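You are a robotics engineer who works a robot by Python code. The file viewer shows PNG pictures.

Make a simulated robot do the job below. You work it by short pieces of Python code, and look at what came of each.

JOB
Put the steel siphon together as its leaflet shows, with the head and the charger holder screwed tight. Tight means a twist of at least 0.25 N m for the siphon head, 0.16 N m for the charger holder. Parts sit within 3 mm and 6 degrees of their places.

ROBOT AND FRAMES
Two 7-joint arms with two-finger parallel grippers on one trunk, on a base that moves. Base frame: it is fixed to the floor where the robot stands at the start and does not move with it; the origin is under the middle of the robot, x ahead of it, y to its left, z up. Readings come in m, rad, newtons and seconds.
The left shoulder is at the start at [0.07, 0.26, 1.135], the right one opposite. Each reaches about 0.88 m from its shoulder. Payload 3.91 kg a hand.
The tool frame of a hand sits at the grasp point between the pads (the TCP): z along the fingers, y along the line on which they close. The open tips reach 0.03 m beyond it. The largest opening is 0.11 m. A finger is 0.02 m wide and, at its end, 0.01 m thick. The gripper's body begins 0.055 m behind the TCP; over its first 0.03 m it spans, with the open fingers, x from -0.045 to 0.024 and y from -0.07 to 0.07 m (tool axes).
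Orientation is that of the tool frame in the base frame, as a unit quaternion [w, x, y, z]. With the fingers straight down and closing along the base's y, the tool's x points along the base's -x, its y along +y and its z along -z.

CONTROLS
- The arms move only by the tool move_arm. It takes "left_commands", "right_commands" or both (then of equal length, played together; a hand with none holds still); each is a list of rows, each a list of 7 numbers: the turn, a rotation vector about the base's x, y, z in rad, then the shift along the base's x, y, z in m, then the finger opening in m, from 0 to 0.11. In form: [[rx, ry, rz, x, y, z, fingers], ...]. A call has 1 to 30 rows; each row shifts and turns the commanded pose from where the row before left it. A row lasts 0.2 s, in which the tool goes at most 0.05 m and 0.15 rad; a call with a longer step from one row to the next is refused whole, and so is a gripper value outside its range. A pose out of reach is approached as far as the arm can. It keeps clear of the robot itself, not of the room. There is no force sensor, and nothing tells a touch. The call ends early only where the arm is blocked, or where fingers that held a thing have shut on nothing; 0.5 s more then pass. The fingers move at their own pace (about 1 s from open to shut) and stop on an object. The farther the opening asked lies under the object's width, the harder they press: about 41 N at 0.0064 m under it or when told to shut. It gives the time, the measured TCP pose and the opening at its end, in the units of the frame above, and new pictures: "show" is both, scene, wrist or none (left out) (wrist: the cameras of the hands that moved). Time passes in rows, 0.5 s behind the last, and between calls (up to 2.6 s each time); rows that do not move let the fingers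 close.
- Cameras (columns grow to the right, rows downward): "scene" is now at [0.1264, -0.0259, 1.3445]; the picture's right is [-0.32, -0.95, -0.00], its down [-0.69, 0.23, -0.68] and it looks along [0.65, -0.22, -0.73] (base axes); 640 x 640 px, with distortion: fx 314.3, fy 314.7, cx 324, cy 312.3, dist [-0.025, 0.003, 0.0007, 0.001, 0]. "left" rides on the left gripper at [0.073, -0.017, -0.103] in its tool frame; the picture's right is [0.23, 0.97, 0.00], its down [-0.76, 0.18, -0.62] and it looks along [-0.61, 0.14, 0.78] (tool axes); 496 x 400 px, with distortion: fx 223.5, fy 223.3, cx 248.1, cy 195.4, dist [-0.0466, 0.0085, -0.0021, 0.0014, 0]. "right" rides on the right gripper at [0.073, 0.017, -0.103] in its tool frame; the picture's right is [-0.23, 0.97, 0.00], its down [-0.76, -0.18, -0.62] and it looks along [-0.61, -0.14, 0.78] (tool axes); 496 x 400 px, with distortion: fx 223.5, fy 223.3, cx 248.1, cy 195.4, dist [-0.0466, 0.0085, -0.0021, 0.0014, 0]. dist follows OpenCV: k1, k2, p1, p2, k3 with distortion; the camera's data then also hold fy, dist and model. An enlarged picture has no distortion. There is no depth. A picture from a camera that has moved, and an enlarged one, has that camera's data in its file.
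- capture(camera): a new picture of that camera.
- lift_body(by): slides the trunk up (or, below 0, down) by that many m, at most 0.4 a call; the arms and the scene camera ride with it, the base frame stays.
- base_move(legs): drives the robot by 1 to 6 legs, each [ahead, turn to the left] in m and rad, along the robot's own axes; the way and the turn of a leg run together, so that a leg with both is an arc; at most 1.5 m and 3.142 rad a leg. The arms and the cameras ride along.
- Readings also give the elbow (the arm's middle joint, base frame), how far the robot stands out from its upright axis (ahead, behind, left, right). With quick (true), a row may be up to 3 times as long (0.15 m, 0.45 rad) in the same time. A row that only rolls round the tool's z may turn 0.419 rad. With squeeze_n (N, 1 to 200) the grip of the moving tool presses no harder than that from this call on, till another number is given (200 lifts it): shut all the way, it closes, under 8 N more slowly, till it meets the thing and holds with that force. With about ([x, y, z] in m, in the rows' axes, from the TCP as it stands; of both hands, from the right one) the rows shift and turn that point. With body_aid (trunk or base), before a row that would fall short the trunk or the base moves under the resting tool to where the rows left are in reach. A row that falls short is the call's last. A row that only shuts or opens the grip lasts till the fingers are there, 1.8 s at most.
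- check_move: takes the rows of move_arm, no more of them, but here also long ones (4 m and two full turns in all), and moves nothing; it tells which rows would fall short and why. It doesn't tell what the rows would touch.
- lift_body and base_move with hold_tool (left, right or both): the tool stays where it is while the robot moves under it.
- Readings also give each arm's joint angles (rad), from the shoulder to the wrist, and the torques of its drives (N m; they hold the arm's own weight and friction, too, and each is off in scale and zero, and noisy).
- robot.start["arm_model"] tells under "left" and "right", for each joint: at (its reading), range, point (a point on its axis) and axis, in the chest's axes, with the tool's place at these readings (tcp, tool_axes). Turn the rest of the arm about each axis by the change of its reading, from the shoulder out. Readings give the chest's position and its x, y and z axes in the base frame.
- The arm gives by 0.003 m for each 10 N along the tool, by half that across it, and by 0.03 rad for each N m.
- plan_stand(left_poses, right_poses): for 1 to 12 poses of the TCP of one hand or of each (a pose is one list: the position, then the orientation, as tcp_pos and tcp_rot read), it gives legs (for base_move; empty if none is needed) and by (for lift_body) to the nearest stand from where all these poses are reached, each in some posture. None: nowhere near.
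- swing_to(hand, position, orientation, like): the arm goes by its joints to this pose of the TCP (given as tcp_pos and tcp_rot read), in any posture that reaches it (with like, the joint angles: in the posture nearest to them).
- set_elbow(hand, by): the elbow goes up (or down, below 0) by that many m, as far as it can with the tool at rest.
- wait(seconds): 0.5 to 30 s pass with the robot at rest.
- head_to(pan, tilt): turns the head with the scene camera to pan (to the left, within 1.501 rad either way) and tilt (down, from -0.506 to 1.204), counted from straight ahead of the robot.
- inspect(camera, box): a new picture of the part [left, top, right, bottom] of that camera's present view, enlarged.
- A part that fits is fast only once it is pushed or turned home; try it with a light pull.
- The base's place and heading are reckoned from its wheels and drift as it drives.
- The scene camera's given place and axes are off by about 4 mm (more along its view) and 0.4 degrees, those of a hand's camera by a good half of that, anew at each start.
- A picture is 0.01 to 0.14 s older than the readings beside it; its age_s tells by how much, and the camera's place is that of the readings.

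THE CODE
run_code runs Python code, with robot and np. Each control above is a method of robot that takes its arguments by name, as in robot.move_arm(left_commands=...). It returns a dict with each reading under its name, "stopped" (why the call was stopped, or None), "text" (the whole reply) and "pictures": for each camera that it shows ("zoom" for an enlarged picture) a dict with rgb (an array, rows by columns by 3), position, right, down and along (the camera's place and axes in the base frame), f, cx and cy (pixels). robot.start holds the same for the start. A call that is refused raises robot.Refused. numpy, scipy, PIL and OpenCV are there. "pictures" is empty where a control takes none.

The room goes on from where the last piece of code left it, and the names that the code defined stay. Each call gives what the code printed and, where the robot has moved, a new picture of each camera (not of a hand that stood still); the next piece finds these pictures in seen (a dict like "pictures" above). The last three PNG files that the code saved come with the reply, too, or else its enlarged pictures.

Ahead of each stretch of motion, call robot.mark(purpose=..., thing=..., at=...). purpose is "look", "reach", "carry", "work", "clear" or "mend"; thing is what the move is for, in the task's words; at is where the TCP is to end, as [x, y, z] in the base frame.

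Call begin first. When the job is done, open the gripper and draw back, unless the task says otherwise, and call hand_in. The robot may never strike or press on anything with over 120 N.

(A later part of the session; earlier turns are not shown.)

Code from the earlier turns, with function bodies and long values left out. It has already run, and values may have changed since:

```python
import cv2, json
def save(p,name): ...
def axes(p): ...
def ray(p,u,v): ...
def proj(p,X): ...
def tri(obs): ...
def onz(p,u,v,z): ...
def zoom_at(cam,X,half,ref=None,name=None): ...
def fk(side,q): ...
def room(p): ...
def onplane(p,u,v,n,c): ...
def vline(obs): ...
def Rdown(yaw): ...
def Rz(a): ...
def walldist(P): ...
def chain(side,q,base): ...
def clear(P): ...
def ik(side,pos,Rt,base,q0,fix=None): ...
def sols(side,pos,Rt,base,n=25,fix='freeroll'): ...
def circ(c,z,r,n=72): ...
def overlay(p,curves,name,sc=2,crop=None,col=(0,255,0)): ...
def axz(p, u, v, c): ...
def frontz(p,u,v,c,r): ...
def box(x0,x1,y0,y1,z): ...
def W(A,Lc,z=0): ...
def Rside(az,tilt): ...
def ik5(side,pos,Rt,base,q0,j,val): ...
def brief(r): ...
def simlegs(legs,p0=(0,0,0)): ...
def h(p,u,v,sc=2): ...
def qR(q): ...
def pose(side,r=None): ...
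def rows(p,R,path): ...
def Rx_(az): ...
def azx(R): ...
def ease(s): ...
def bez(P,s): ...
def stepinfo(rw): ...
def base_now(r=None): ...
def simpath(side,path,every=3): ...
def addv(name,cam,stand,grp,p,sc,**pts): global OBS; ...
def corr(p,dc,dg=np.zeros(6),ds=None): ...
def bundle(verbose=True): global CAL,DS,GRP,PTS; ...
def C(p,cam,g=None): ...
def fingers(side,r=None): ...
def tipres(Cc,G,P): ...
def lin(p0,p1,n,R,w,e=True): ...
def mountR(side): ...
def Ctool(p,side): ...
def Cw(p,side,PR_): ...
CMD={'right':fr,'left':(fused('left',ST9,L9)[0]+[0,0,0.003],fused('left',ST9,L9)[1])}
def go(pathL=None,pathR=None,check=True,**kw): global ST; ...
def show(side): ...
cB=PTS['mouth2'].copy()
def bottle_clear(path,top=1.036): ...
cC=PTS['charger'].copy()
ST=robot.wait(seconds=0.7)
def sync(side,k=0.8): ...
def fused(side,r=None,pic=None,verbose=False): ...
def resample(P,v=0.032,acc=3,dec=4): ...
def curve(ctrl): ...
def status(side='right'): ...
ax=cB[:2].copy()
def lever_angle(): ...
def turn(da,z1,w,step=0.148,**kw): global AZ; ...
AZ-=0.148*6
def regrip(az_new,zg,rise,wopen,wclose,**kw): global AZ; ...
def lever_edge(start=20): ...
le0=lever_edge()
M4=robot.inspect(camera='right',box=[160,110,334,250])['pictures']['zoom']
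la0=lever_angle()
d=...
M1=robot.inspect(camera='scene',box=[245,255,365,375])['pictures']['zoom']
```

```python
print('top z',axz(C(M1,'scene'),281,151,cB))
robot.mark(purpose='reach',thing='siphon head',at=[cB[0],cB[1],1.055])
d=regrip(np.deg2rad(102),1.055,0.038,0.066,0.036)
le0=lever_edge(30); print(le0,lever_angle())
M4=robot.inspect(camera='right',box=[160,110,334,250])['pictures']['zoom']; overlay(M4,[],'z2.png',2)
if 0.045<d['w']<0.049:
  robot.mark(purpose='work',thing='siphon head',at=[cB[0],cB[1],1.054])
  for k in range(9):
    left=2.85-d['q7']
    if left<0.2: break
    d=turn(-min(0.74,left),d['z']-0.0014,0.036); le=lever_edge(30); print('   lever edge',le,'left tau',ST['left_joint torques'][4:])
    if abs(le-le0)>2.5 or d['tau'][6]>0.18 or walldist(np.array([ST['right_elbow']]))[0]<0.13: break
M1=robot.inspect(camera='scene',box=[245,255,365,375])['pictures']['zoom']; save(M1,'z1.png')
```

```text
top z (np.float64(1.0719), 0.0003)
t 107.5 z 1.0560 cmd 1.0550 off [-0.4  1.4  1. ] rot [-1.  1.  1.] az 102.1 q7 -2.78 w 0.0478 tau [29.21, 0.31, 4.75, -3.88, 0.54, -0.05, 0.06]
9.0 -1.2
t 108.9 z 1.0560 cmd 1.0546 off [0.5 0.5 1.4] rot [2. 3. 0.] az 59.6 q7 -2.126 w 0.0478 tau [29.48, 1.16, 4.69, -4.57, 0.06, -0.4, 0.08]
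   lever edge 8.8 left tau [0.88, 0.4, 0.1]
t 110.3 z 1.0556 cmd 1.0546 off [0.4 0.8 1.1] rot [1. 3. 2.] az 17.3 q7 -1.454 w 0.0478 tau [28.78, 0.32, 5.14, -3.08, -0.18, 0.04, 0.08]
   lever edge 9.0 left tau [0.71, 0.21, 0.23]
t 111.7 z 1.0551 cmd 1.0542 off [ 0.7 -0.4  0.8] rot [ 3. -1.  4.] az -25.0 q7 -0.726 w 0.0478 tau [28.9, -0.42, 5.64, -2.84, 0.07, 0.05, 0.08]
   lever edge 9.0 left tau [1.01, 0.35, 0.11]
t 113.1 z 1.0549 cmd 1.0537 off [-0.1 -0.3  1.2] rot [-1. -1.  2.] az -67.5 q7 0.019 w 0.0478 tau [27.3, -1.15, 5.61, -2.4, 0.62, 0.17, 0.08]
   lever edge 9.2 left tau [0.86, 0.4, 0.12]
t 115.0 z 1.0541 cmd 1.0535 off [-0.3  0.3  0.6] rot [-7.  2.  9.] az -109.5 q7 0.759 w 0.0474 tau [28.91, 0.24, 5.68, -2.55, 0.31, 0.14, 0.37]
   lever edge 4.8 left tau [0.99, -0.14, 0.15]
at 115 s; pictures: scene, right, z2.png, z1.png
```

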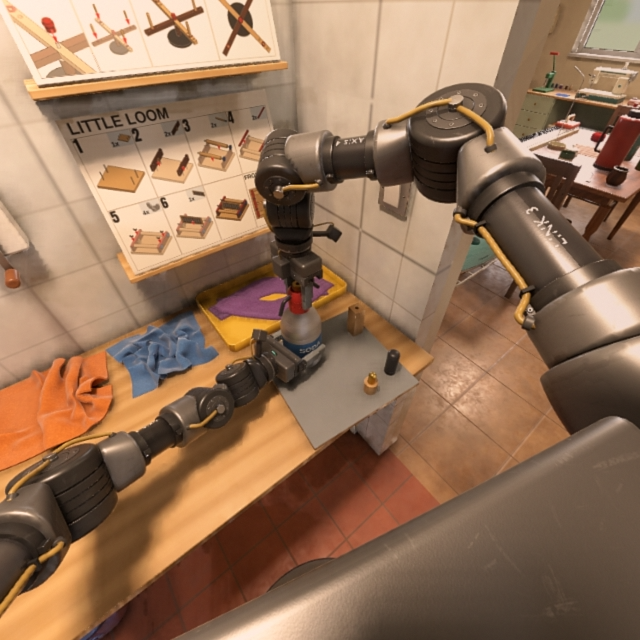

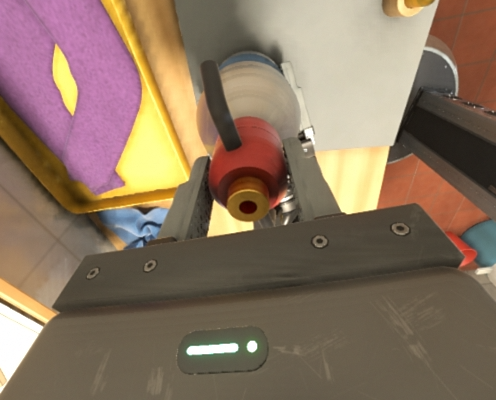

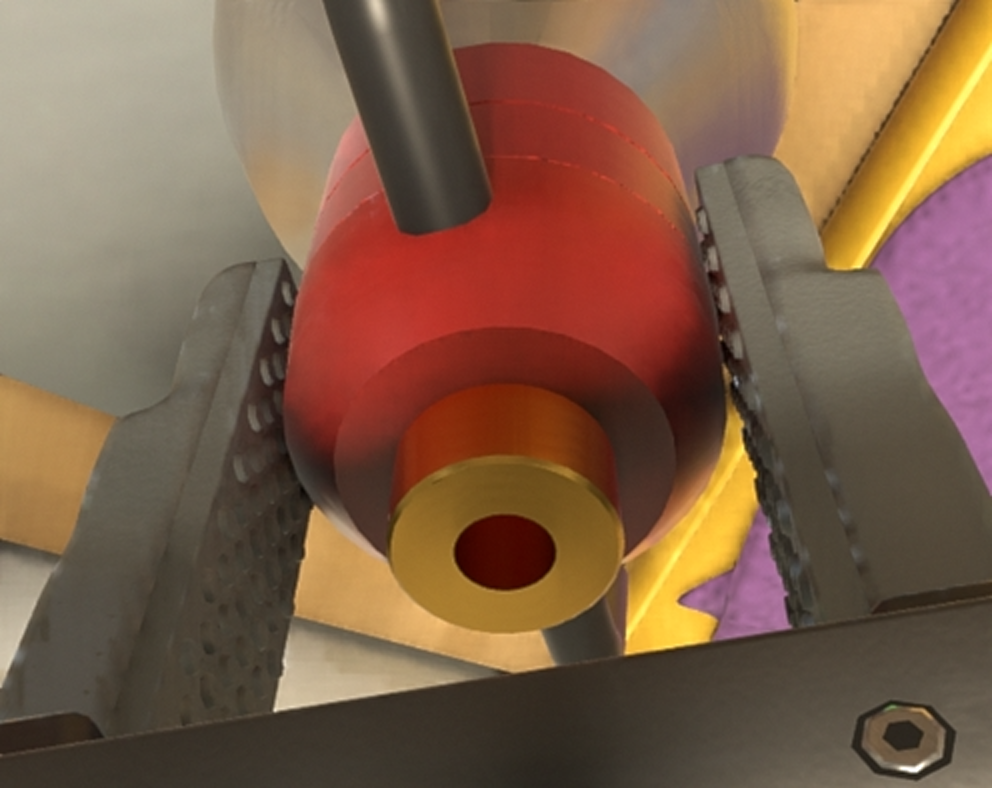

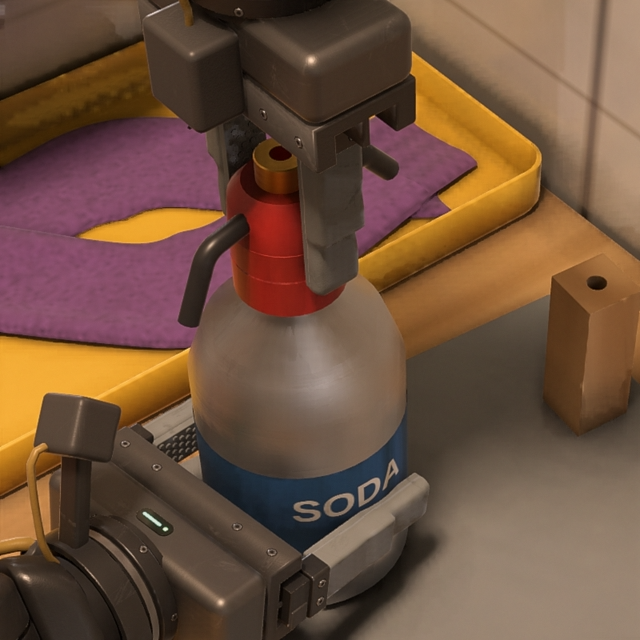

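```python
robot.mark(purpose='work',thing='siphon head',at=[cB[0],cB[1],1.054])
z=CMD['right'][0][2]
go(None,[(np.r_[ax,z],Rx_(AZ-a),0.036) for a in (0.01,0.04,0.07,0.10)],squeeze_n=21); AZ-=0.10; d=status(); print(lever_edge(30),ST['left_joint torques'])
```

```text
t 116.1 z 1.0542 cmd 1.0535 off [-0.9 -0.1  0.7] rot [-3.  2. 15.] az -114.8 q7 0.864 w 0.0469 tau [28.32, 0.91, 5.29, -2.91, 0.03, -0.06, 0.46]
1.2 [17.92, -3.22, 5.57, 3.03, 1.43, 0.21, 0.09]
at 116 s; pictures: scene, right, 299_zoom.png
```

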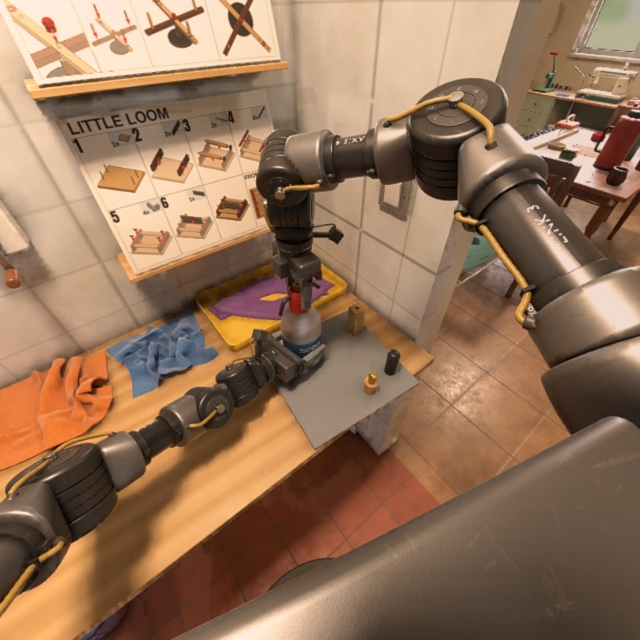

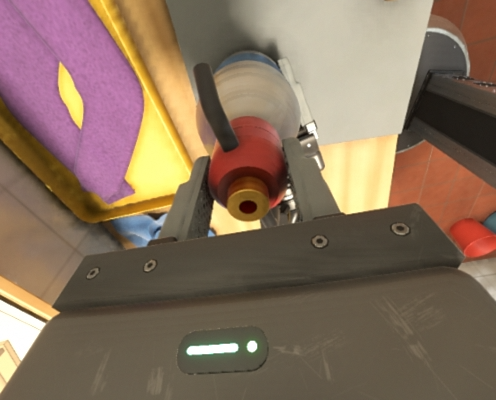

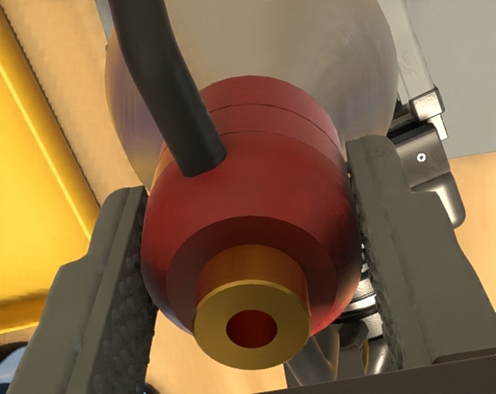

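```python
frT=(d['p'],d['R']); N4=robot.inspect(camera='right',box=[160,110,334,250])['pictures']['zoom']
robot.mark(purpose='clear',thing='siphon head',at=[cB[0],cB[1],1.115])
p0=np.r_[ax,1.055]
go(None,[(p0,Rx_(AZ),0.06)])
preC=np.array([cC[0],cC[1],0.937])
P,s_=resample([p0]+curve([np.r_[ax,1.105],np.r_[ax,1.15],[*(0.5*(ax+cC[:2])),1.15],[cC[0],cC[1],1.10],[cC[0],cC[1],1.02],preC]),v=0.03)
a1=np.deg2rad(-5); n=len(P); pathR=[]
for i,p in enumerate(P):
    s=np.clip((i-2)/(n-3),0,1); pathR.append((p,Rx_(AZ+(a1-AZ)*s),0.06 if i<5 else max(0.036,0.06-0.006*(i-4))))
print(stepinfo(rows(*CMD['right'],pathR)),[(round(float(np.hypot(*(p-cB)[:2])),3),round(float(p[2]-0.03),3)) for p in P])
robot.mark(purpose='reach',thing='charger',at=[cC[0],cC[1],0.90])
go(None,pathR); AZ=a1; fr=show('right'); fl=fused('left')
O1=robot.inspect(camera='scene',box=[265,265,405,405])['pictures']['zoom']; overlay(O1,[],'z1.png',2)
O4=robot.inspect(camera='right',box=[185,90,315,195])['pictures']['zoom']
cv=[circ(cC,0.8875,0.0087),circ(cC,0.866,0.0156),circ(cC,0.866,0.0095)]
overlay(Cw(O4,'right',fr),cv,'z2.png',2)
O3=robot.inspect(camera='left',box=[355,120,496,290])['pictures']['zoom']; overlay(Cw(O3,'left',fl),cv,'z3.png',2);
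```

```text
(16, np.float64(0.149), np.float64(0.029)) [(0.0, 1.035), (0.0, 1.054), (0.001, 1.082), (0.022, 1.1), (0.051, 1.103), (0.079, 1.098), (0.106, 1.088), (0.131, 1.074), (0.152, 1.055), (0.17, 1.032), (0.182, 1.006), (0.19, 0.979), (0.193, 0.95), (0.194, 0.929), (0.194, 0.914), (0.194, 0.907)]
right 120.6 [ 0.4054 -0.0987  0.9381] off mm [0.9 1.6 1.1] rot off mrad [0.5 0.2 1.6] az -4.9 w 0.0359 
   q [1.754, 0.658, -2.145, 2.035, -1.093, -0.07, -0.827] tau [22.28, -0.97, 5.33, 0.05, -0.11, 0.02, 0.05] elbow [ 0.29  -0.117  1.315] chest z 1.2732
at 121 s; pictures: scene, right, z1.png, z2.png, z3.png
```

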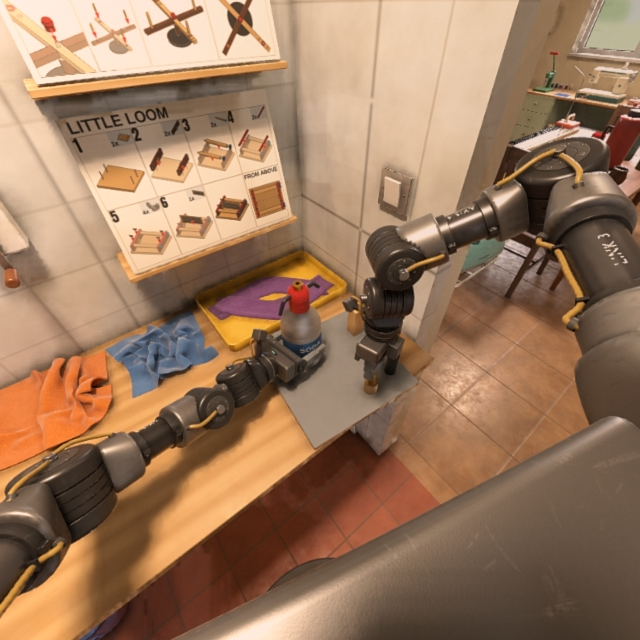

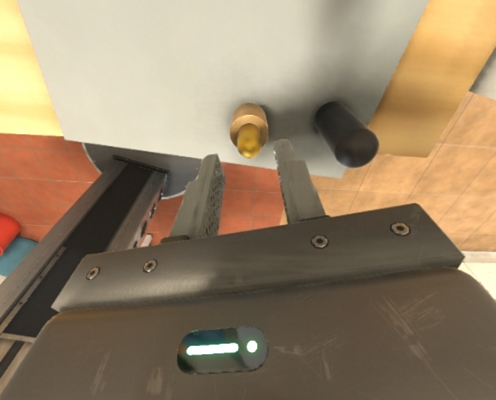

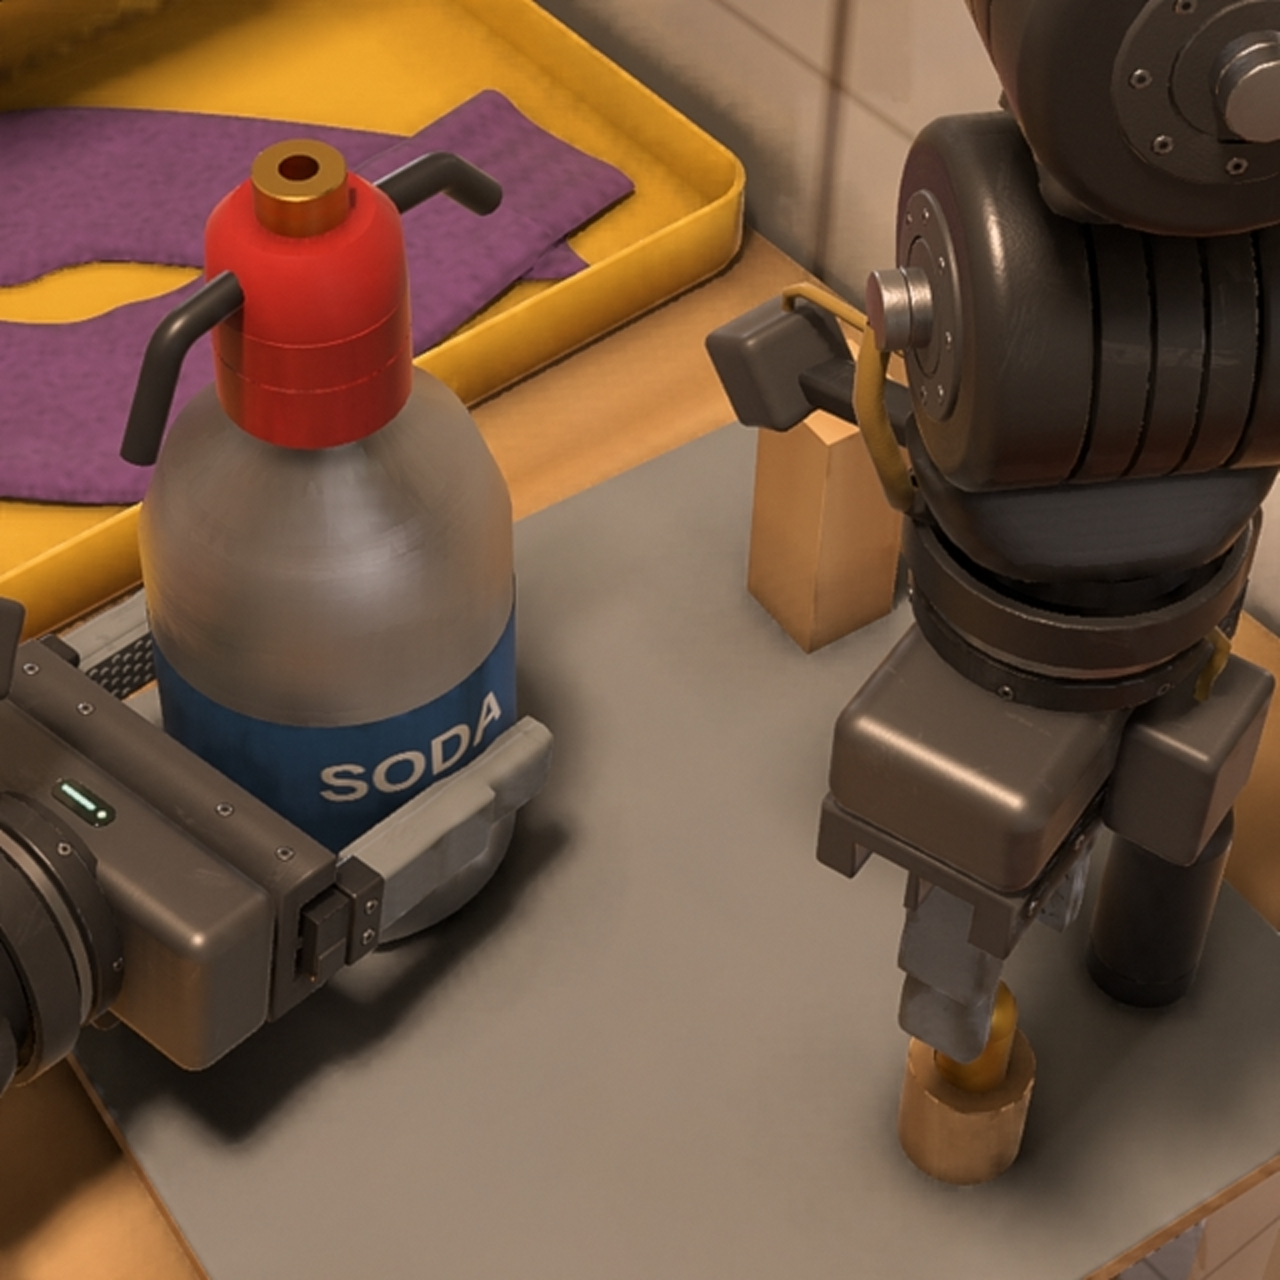

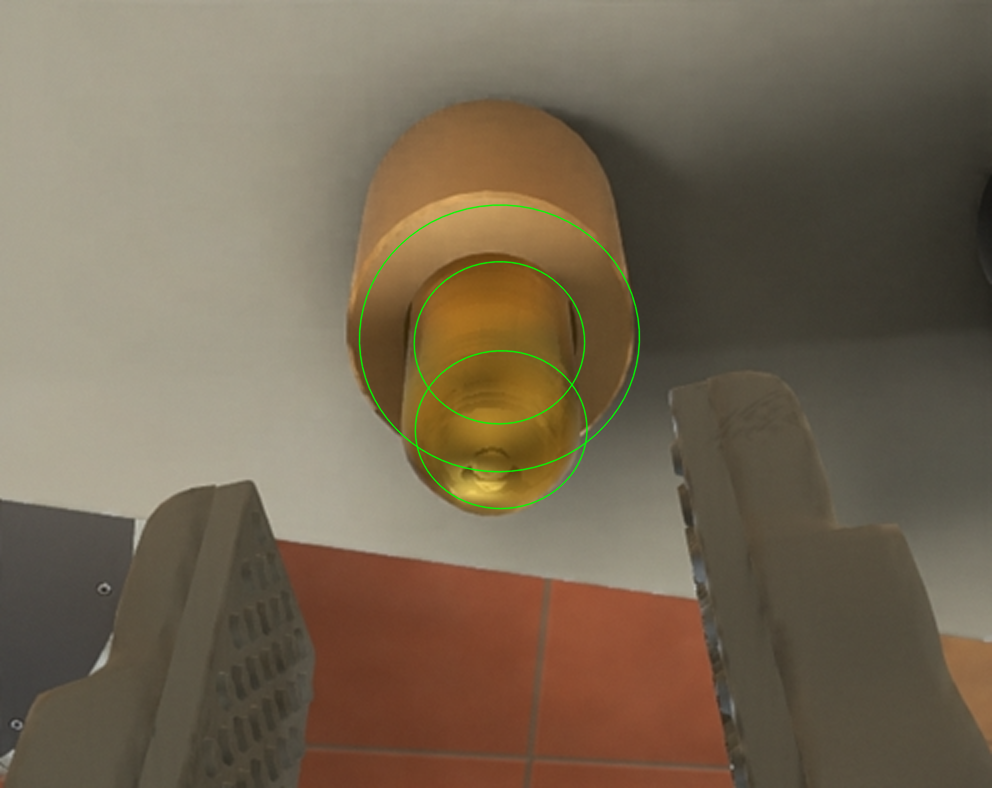

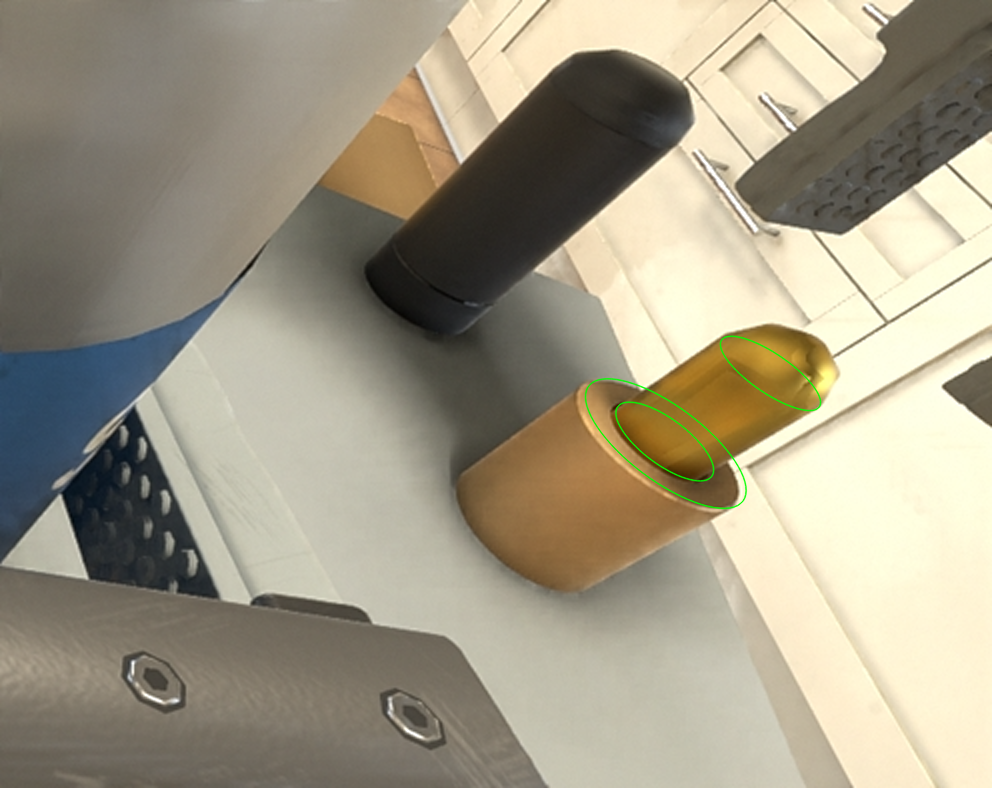

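```python
dd=onz(*h(Ctool(O4,'right'),490.5,333),fr[0][2]-0.866); print('cup in tool',dd.round(4))
cC2=fr[0]+fr[1]@dd; print(cC2)
CMD['right']=(fr[0],CMD['right'][1]); RC=Rx_(AZ); gC=np.r_[0.75*cC2[:2]+0.25*cC[:2],0.9005]
robot.mark(purpose='reach',thing='charger',at=gC.tolist())
go(None,[(np.r_[gC[:2],z],RC,0.033) for z in (0.931,0.919,0.908,0.902,0.9005)]+[(gC,RC,0.008)],squeeze_n=21); fr=show('right'); frC=fr
O4=robot.inspect(camera='right',box=[185,100,315,205])['pictures']['zoom']
overlay(Ctool(O4,'right'),[circ([0,0],fr[0][2]-0.8875,0.009),circ([0,0],fr[0][2]-0.866,0.016)],'z2.png',2)
O3=robot.inspect(camera='left',box=[355,120,496,290])['pictures']['zoom']; overlay(O3,[],'z3.png',2);
```

```text
cup in tool [0.0008 0.0011 0.0721]
[ 0.40616503 -0.09980562  0.86599934]
right 123.3 [ 0.4057 -0.101   0.9009] off mm [-0.1 -1.1  0.4] rot off mrad [-1.1 -0.4  1.9] az -4.9 w 0.0164 
   q [1.667, 0.644, -2.159, 1.97, -1.049, -0.127, -0.878] tau [23.27, -0.2, 5.13, 0.44, -0.05, -0.05, 0.06] elbow [ 0.296 -0.115  1.286] chest z 1.2733
at 123 s; pictures: scene, right, z2.png, z3.png
```

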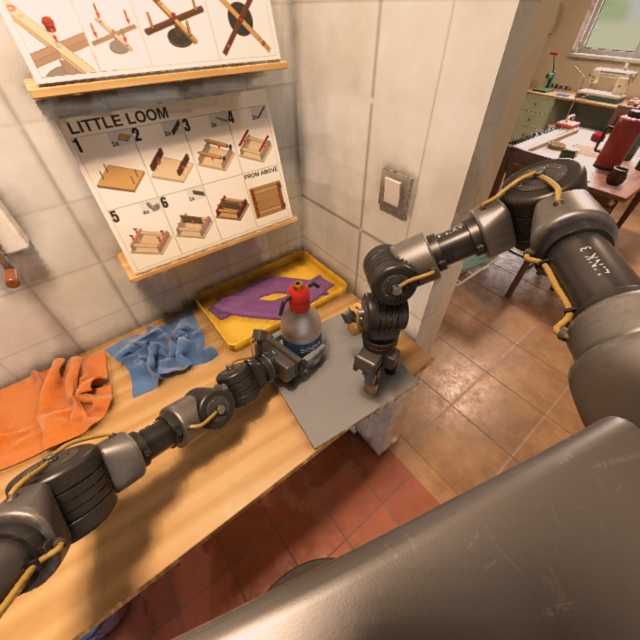

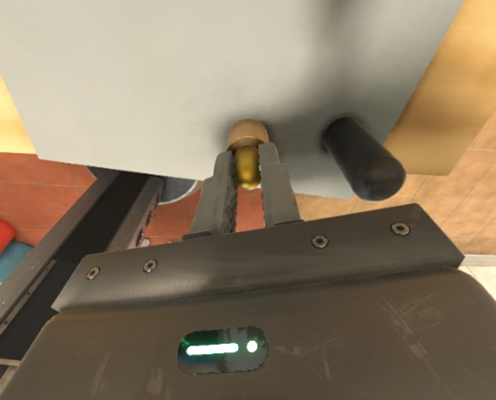

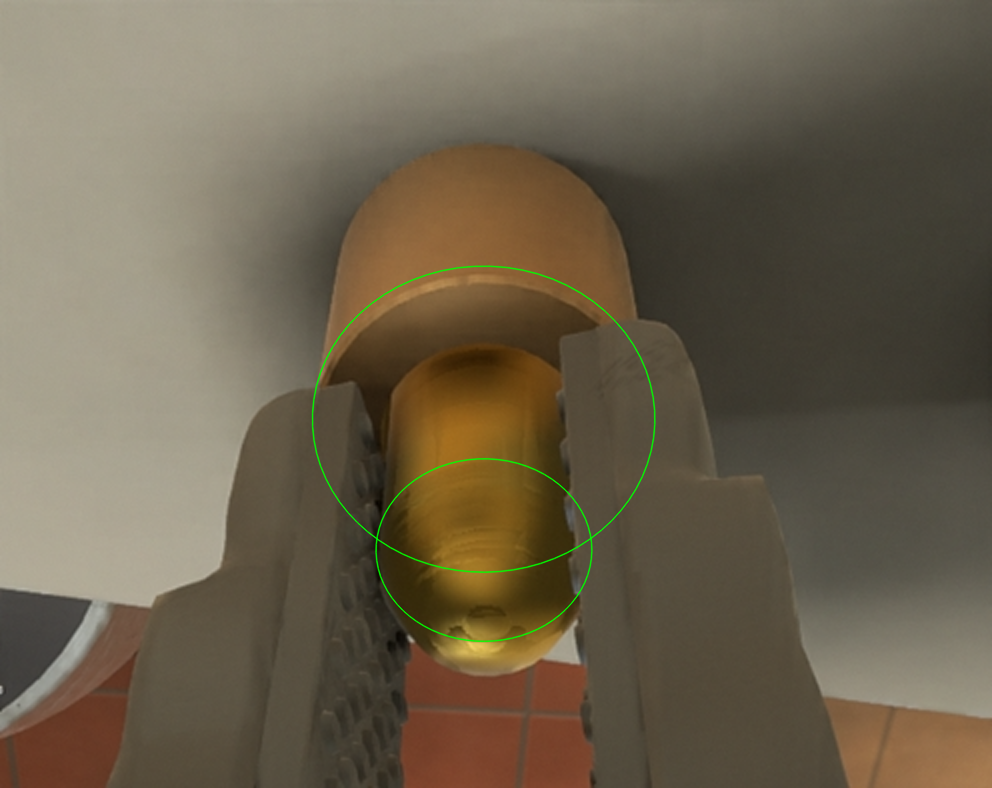

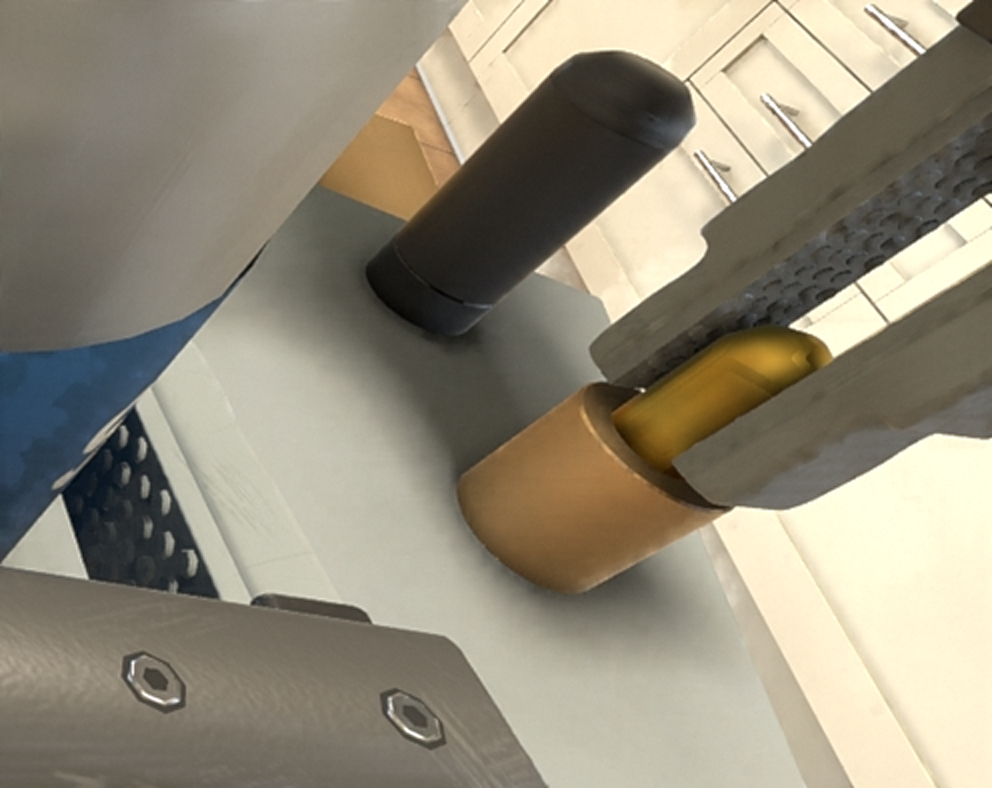

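```python
sync('right',0.5)
print('socket z',axz(*h(C(O1,'scene'),299,167),cB))
p0=CMD['right'][0]; ab=np.r_[ax,1.147]
P,s_=resample([p0]+curve([p0+[0,0,0.05],[p0[0],p0[1],1.13],[*(0.6*p0+0.4*ab)[:2],1.18],[ab[0],ab[1],1.17],ab]))
a1=np.deg2rad(62)
pathR=[(p,Rx_(AZ+(a1-AZ)*np.clip((i-2)/(len(P)-4),0,1)),0.008) for i,p in enumerate(P)]
print(stepinfo(rows(*CMD['right'],pathR)),[(round(float(np.hypot(*(p-cB)[:2])),3),round(float(p[2]-0.071),3)) for p in P])
robot.mark(purpose='carry',thing='charger',at=[cB[0],cB[1],1.128])
go(None,pathR); AZ=a1; fr=show('right')
P1=robot.inspect(camera='scene',box=[268,248,328,308])['pictures']['zoom']; overlay(P1,[],'z1.png',2)
P4=robot.inspect(camera='right',box=[200,85,300,165])['pictures']['zoom']; overlay(P4,[],'z2.png',2);
```

```text
socket z (np.float64(1.0708), -0.0001)
(15, np.float64(0.106), np.float64(0.031)) [(0.193, 0.84), (0.193, 0.861), (0.193, 0.892), (0.191, 0.924), (0.187, 0.954), (0.179, 0.985), (0.168, 1.014), (0.151, 1.04), (0.129, 1.062), (0.102, 1.078), (0.072, 1.088), (0.041, 1.091), (0.018, 1.089), (0.004, 1.083), (0.0, 1.076)]
right 126.8 [ 0.5991 -0.1068  1.1466] off mm [ 0.3  0.6 -0.4] rot off mrad [-1.5  2.5  1.2] az 62.1 w 0.0164 
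   q [2.117, 0.161, -2.238, 1.325, -1.152, 0.656, -2.196] tau [28.49, 1.25, 4.19, -4.18, 0.06, -0.04, 0.06] elbow [0.359 0.043 1.45 ] chest z 1.2746
at 127 s; pictures: scene, right, z1.png, z2.png
```

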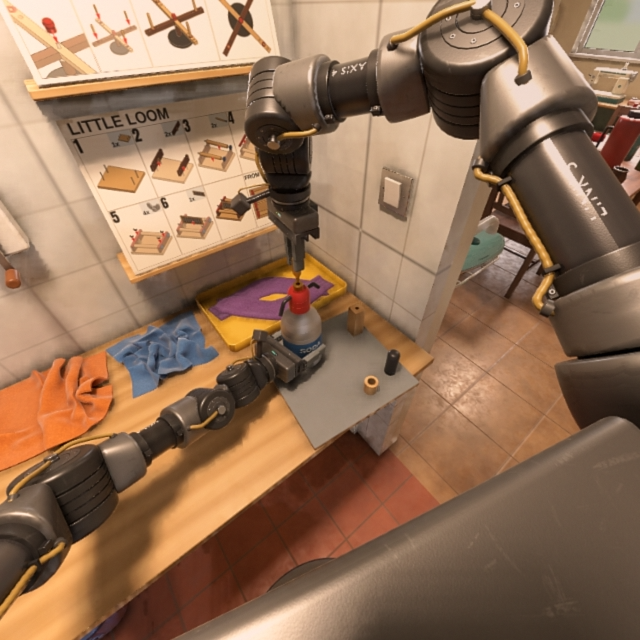

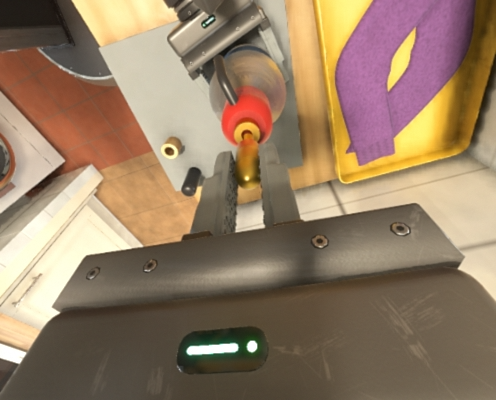

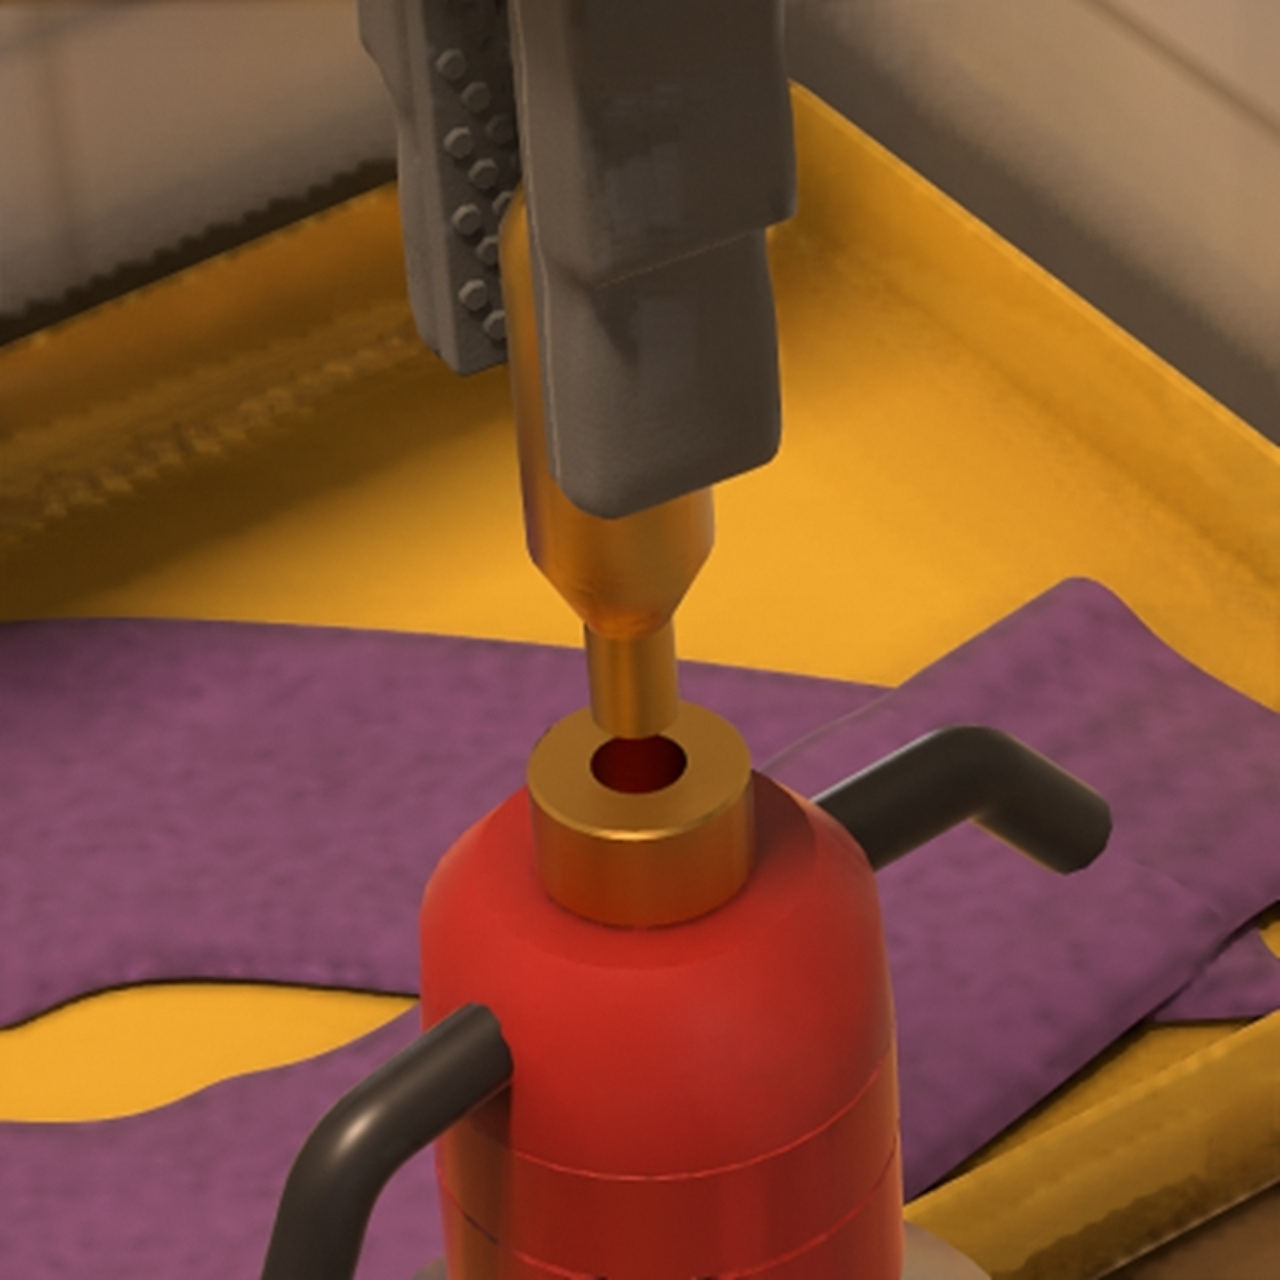

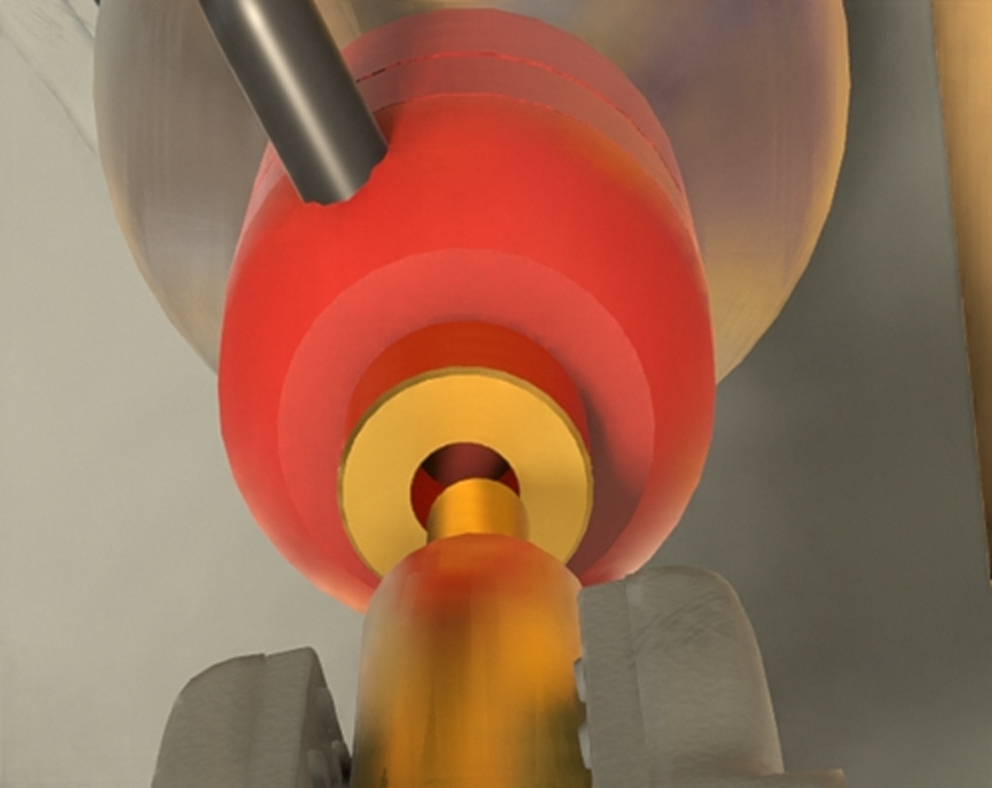

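```python
qs=C(P1,'scene'); qw=Cw(P4,'right',fr)
Xh,e1=tri([h(qs,638.5,764),h(qw,465.5,495)]); Xn,e2=tri([h(qs,635.5,712),h(qw,478,526)])
print(Xh,e1,Xn,e2,'diff mm',(Xh-Xn)*1000,'neck top',axz(*h(qs,629,618),Xn),'cone top',axz(*h(qs,621,540),Xn))
dx=(Xh-Xn); p0=CMD['right'][0]; axC=p0[:2]+dx[:2]; RC=Rx_(AZ); zt=p0[2]+dx[2]
robot.mark(purpose='carry',thing='charger',at=[axC[0],axC[1],1.128])
go(None,[(np.r_[axC,zt+0.004],RC,0.008),(np.r_[axC,zt+0.0018],RC,0.008)]); fr=show('right')
P1=robot.inspect(camera='scene',box=[268,248,328,308])['pictures']['zoom']; overlay(P1,[],'z1.png',2)
P4=robot.inspect(camera='right',box=[200,85,300,165])['pictures']['zoom']; overlay(P4,[],'z2.png',2);
```

```text
[ 0.5976 -0.1066  1.0719] [0.0003, 0.0003] [ 0.5982 -0.1076  1.0775] [0.0003, 0.0003] diff mm [-0.6  1.  -5.6] neck top (np.float64(1.0889), -0.0002) cone top (np.float64(1.0983), -0.0004)
right 127.6 [ 0.598  -0.1065  1.1419] off mm [-0.3 -0.1 -1.3] rot off mrad [-0.3  4.2  1.3] az 62.1 w 0.0164 
   q [2.11, 0.166, -2.236, 1.335, -1.148, 0.646, -2.189] tau [27.65, 0.99, 4.27, -4.16, 0.06, -0.03, 0.05] elbow [0.359 0.044 1.451] chest z 1.2746
at 128 s; pictures: scene, right, z1.png, z2.png
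```

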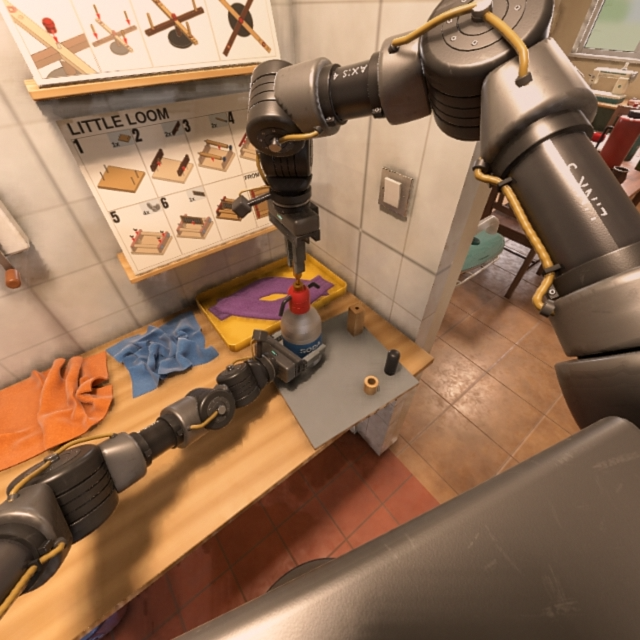

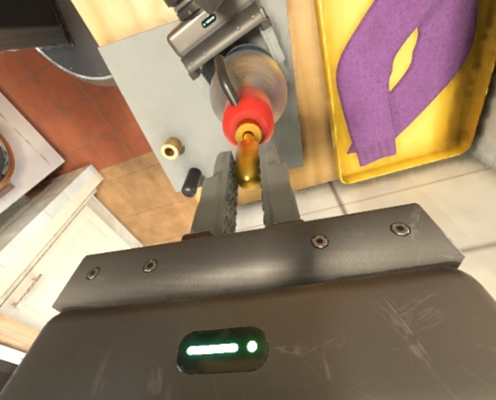

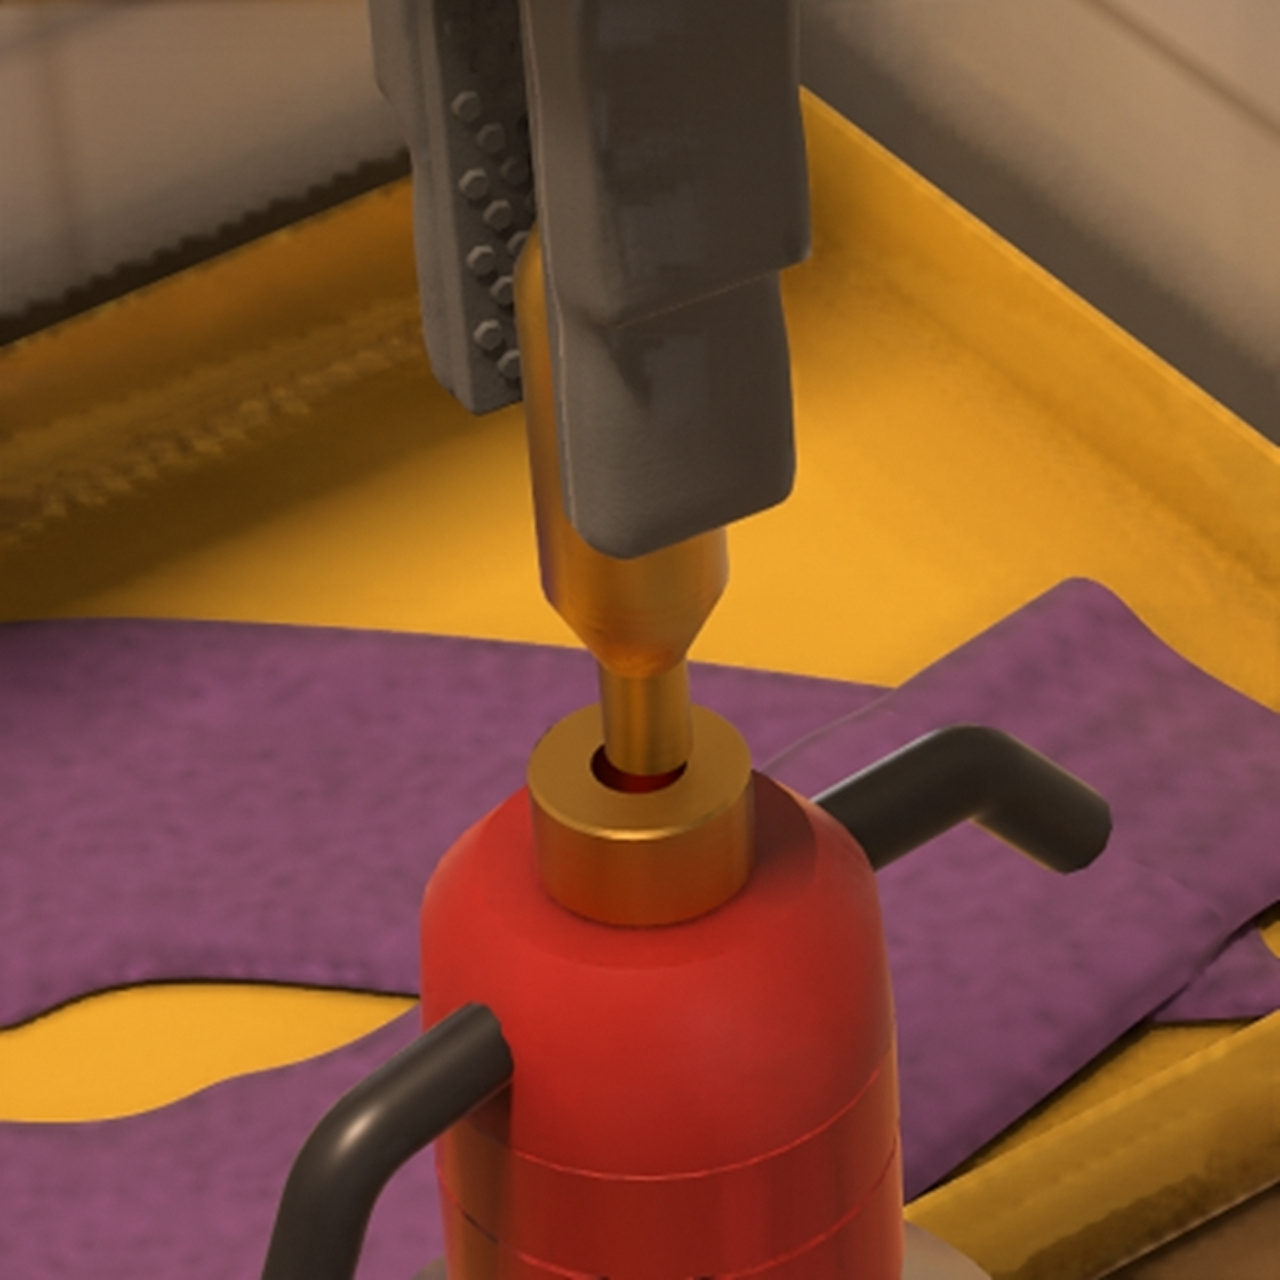

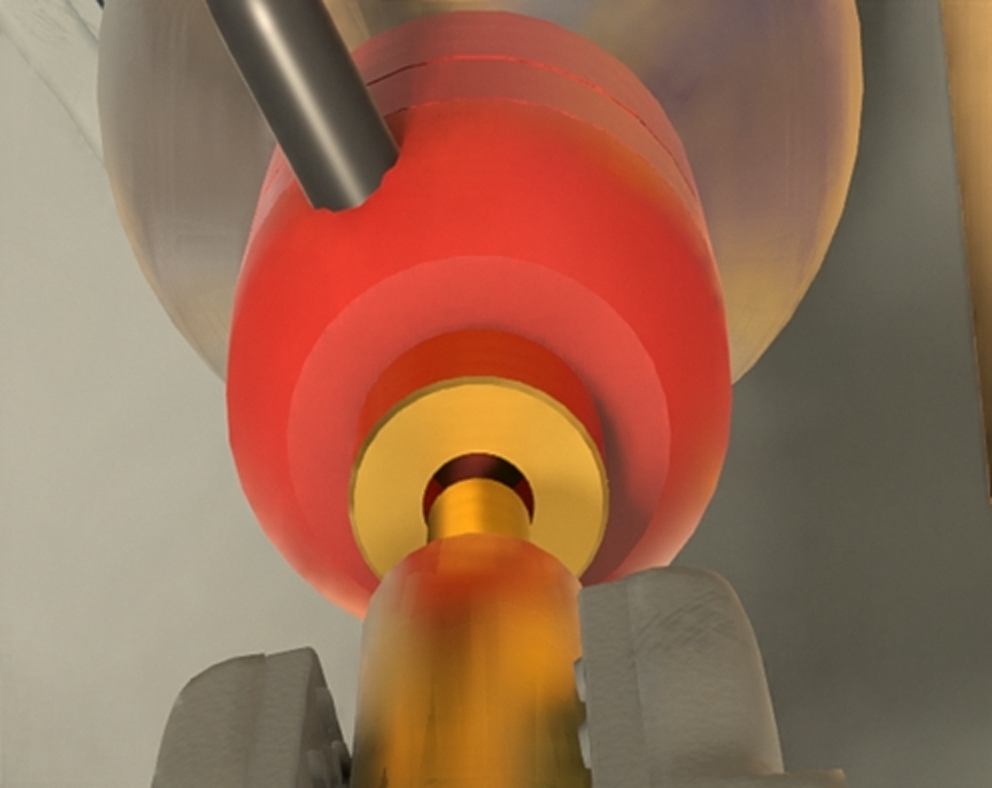

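```python
qs=C(P1,'scene'); qw=Cw(P4,'right',fr)
Xh,e1=tri([h(qs,638.5,764),h(qw,479,507)]); Xn,e2=tri([h(qs,649,749),h(qw,479,526)])
dx=(Xh-Xn); print(Xh,Xn,dx*1000)
p0=CMD['right'][0]; axC=p0[:2]+dx[:2]; zt=p0[2]+dx[2]
robot.mark(purpose='carry',thing='charger',at=[axC[0],axC[1],1.13])
go(None,[(np.r_[axC,zt+z],RC,0.008) for z in (0.0012,0.0,-0.002,-0.004)]); d=status(); fr=(d['p'],d['R'])
P1=robot.inspect(camera='scene',box=[268,248,328,308])['pictures']['zoom']; overlay(P1,[],'z1.png',1)
P4=robot.inspect(camera='right',box=[200,85,300,165])['pictures']['zoom']; overlay(P4,[],'z2.png',2);
```

```text
[ 0.5976 -0.1066  1.0717] [ 0.5969 -0.1075  1.0732] [ 0.7  0.9 -1.5]
t 128.6 z 1.1360 cmd 1.1377 off [-0.6 -1.  -1.7] rot [-1.  3.  2.] az 62.1 q7 -2.18 w 0.0164 tau [27.24, 1.07, 4.01, -4.31, -0.17, 0.04, 0.05]
at 129 s; pictures: scene, right, z1.png, z2.png
```

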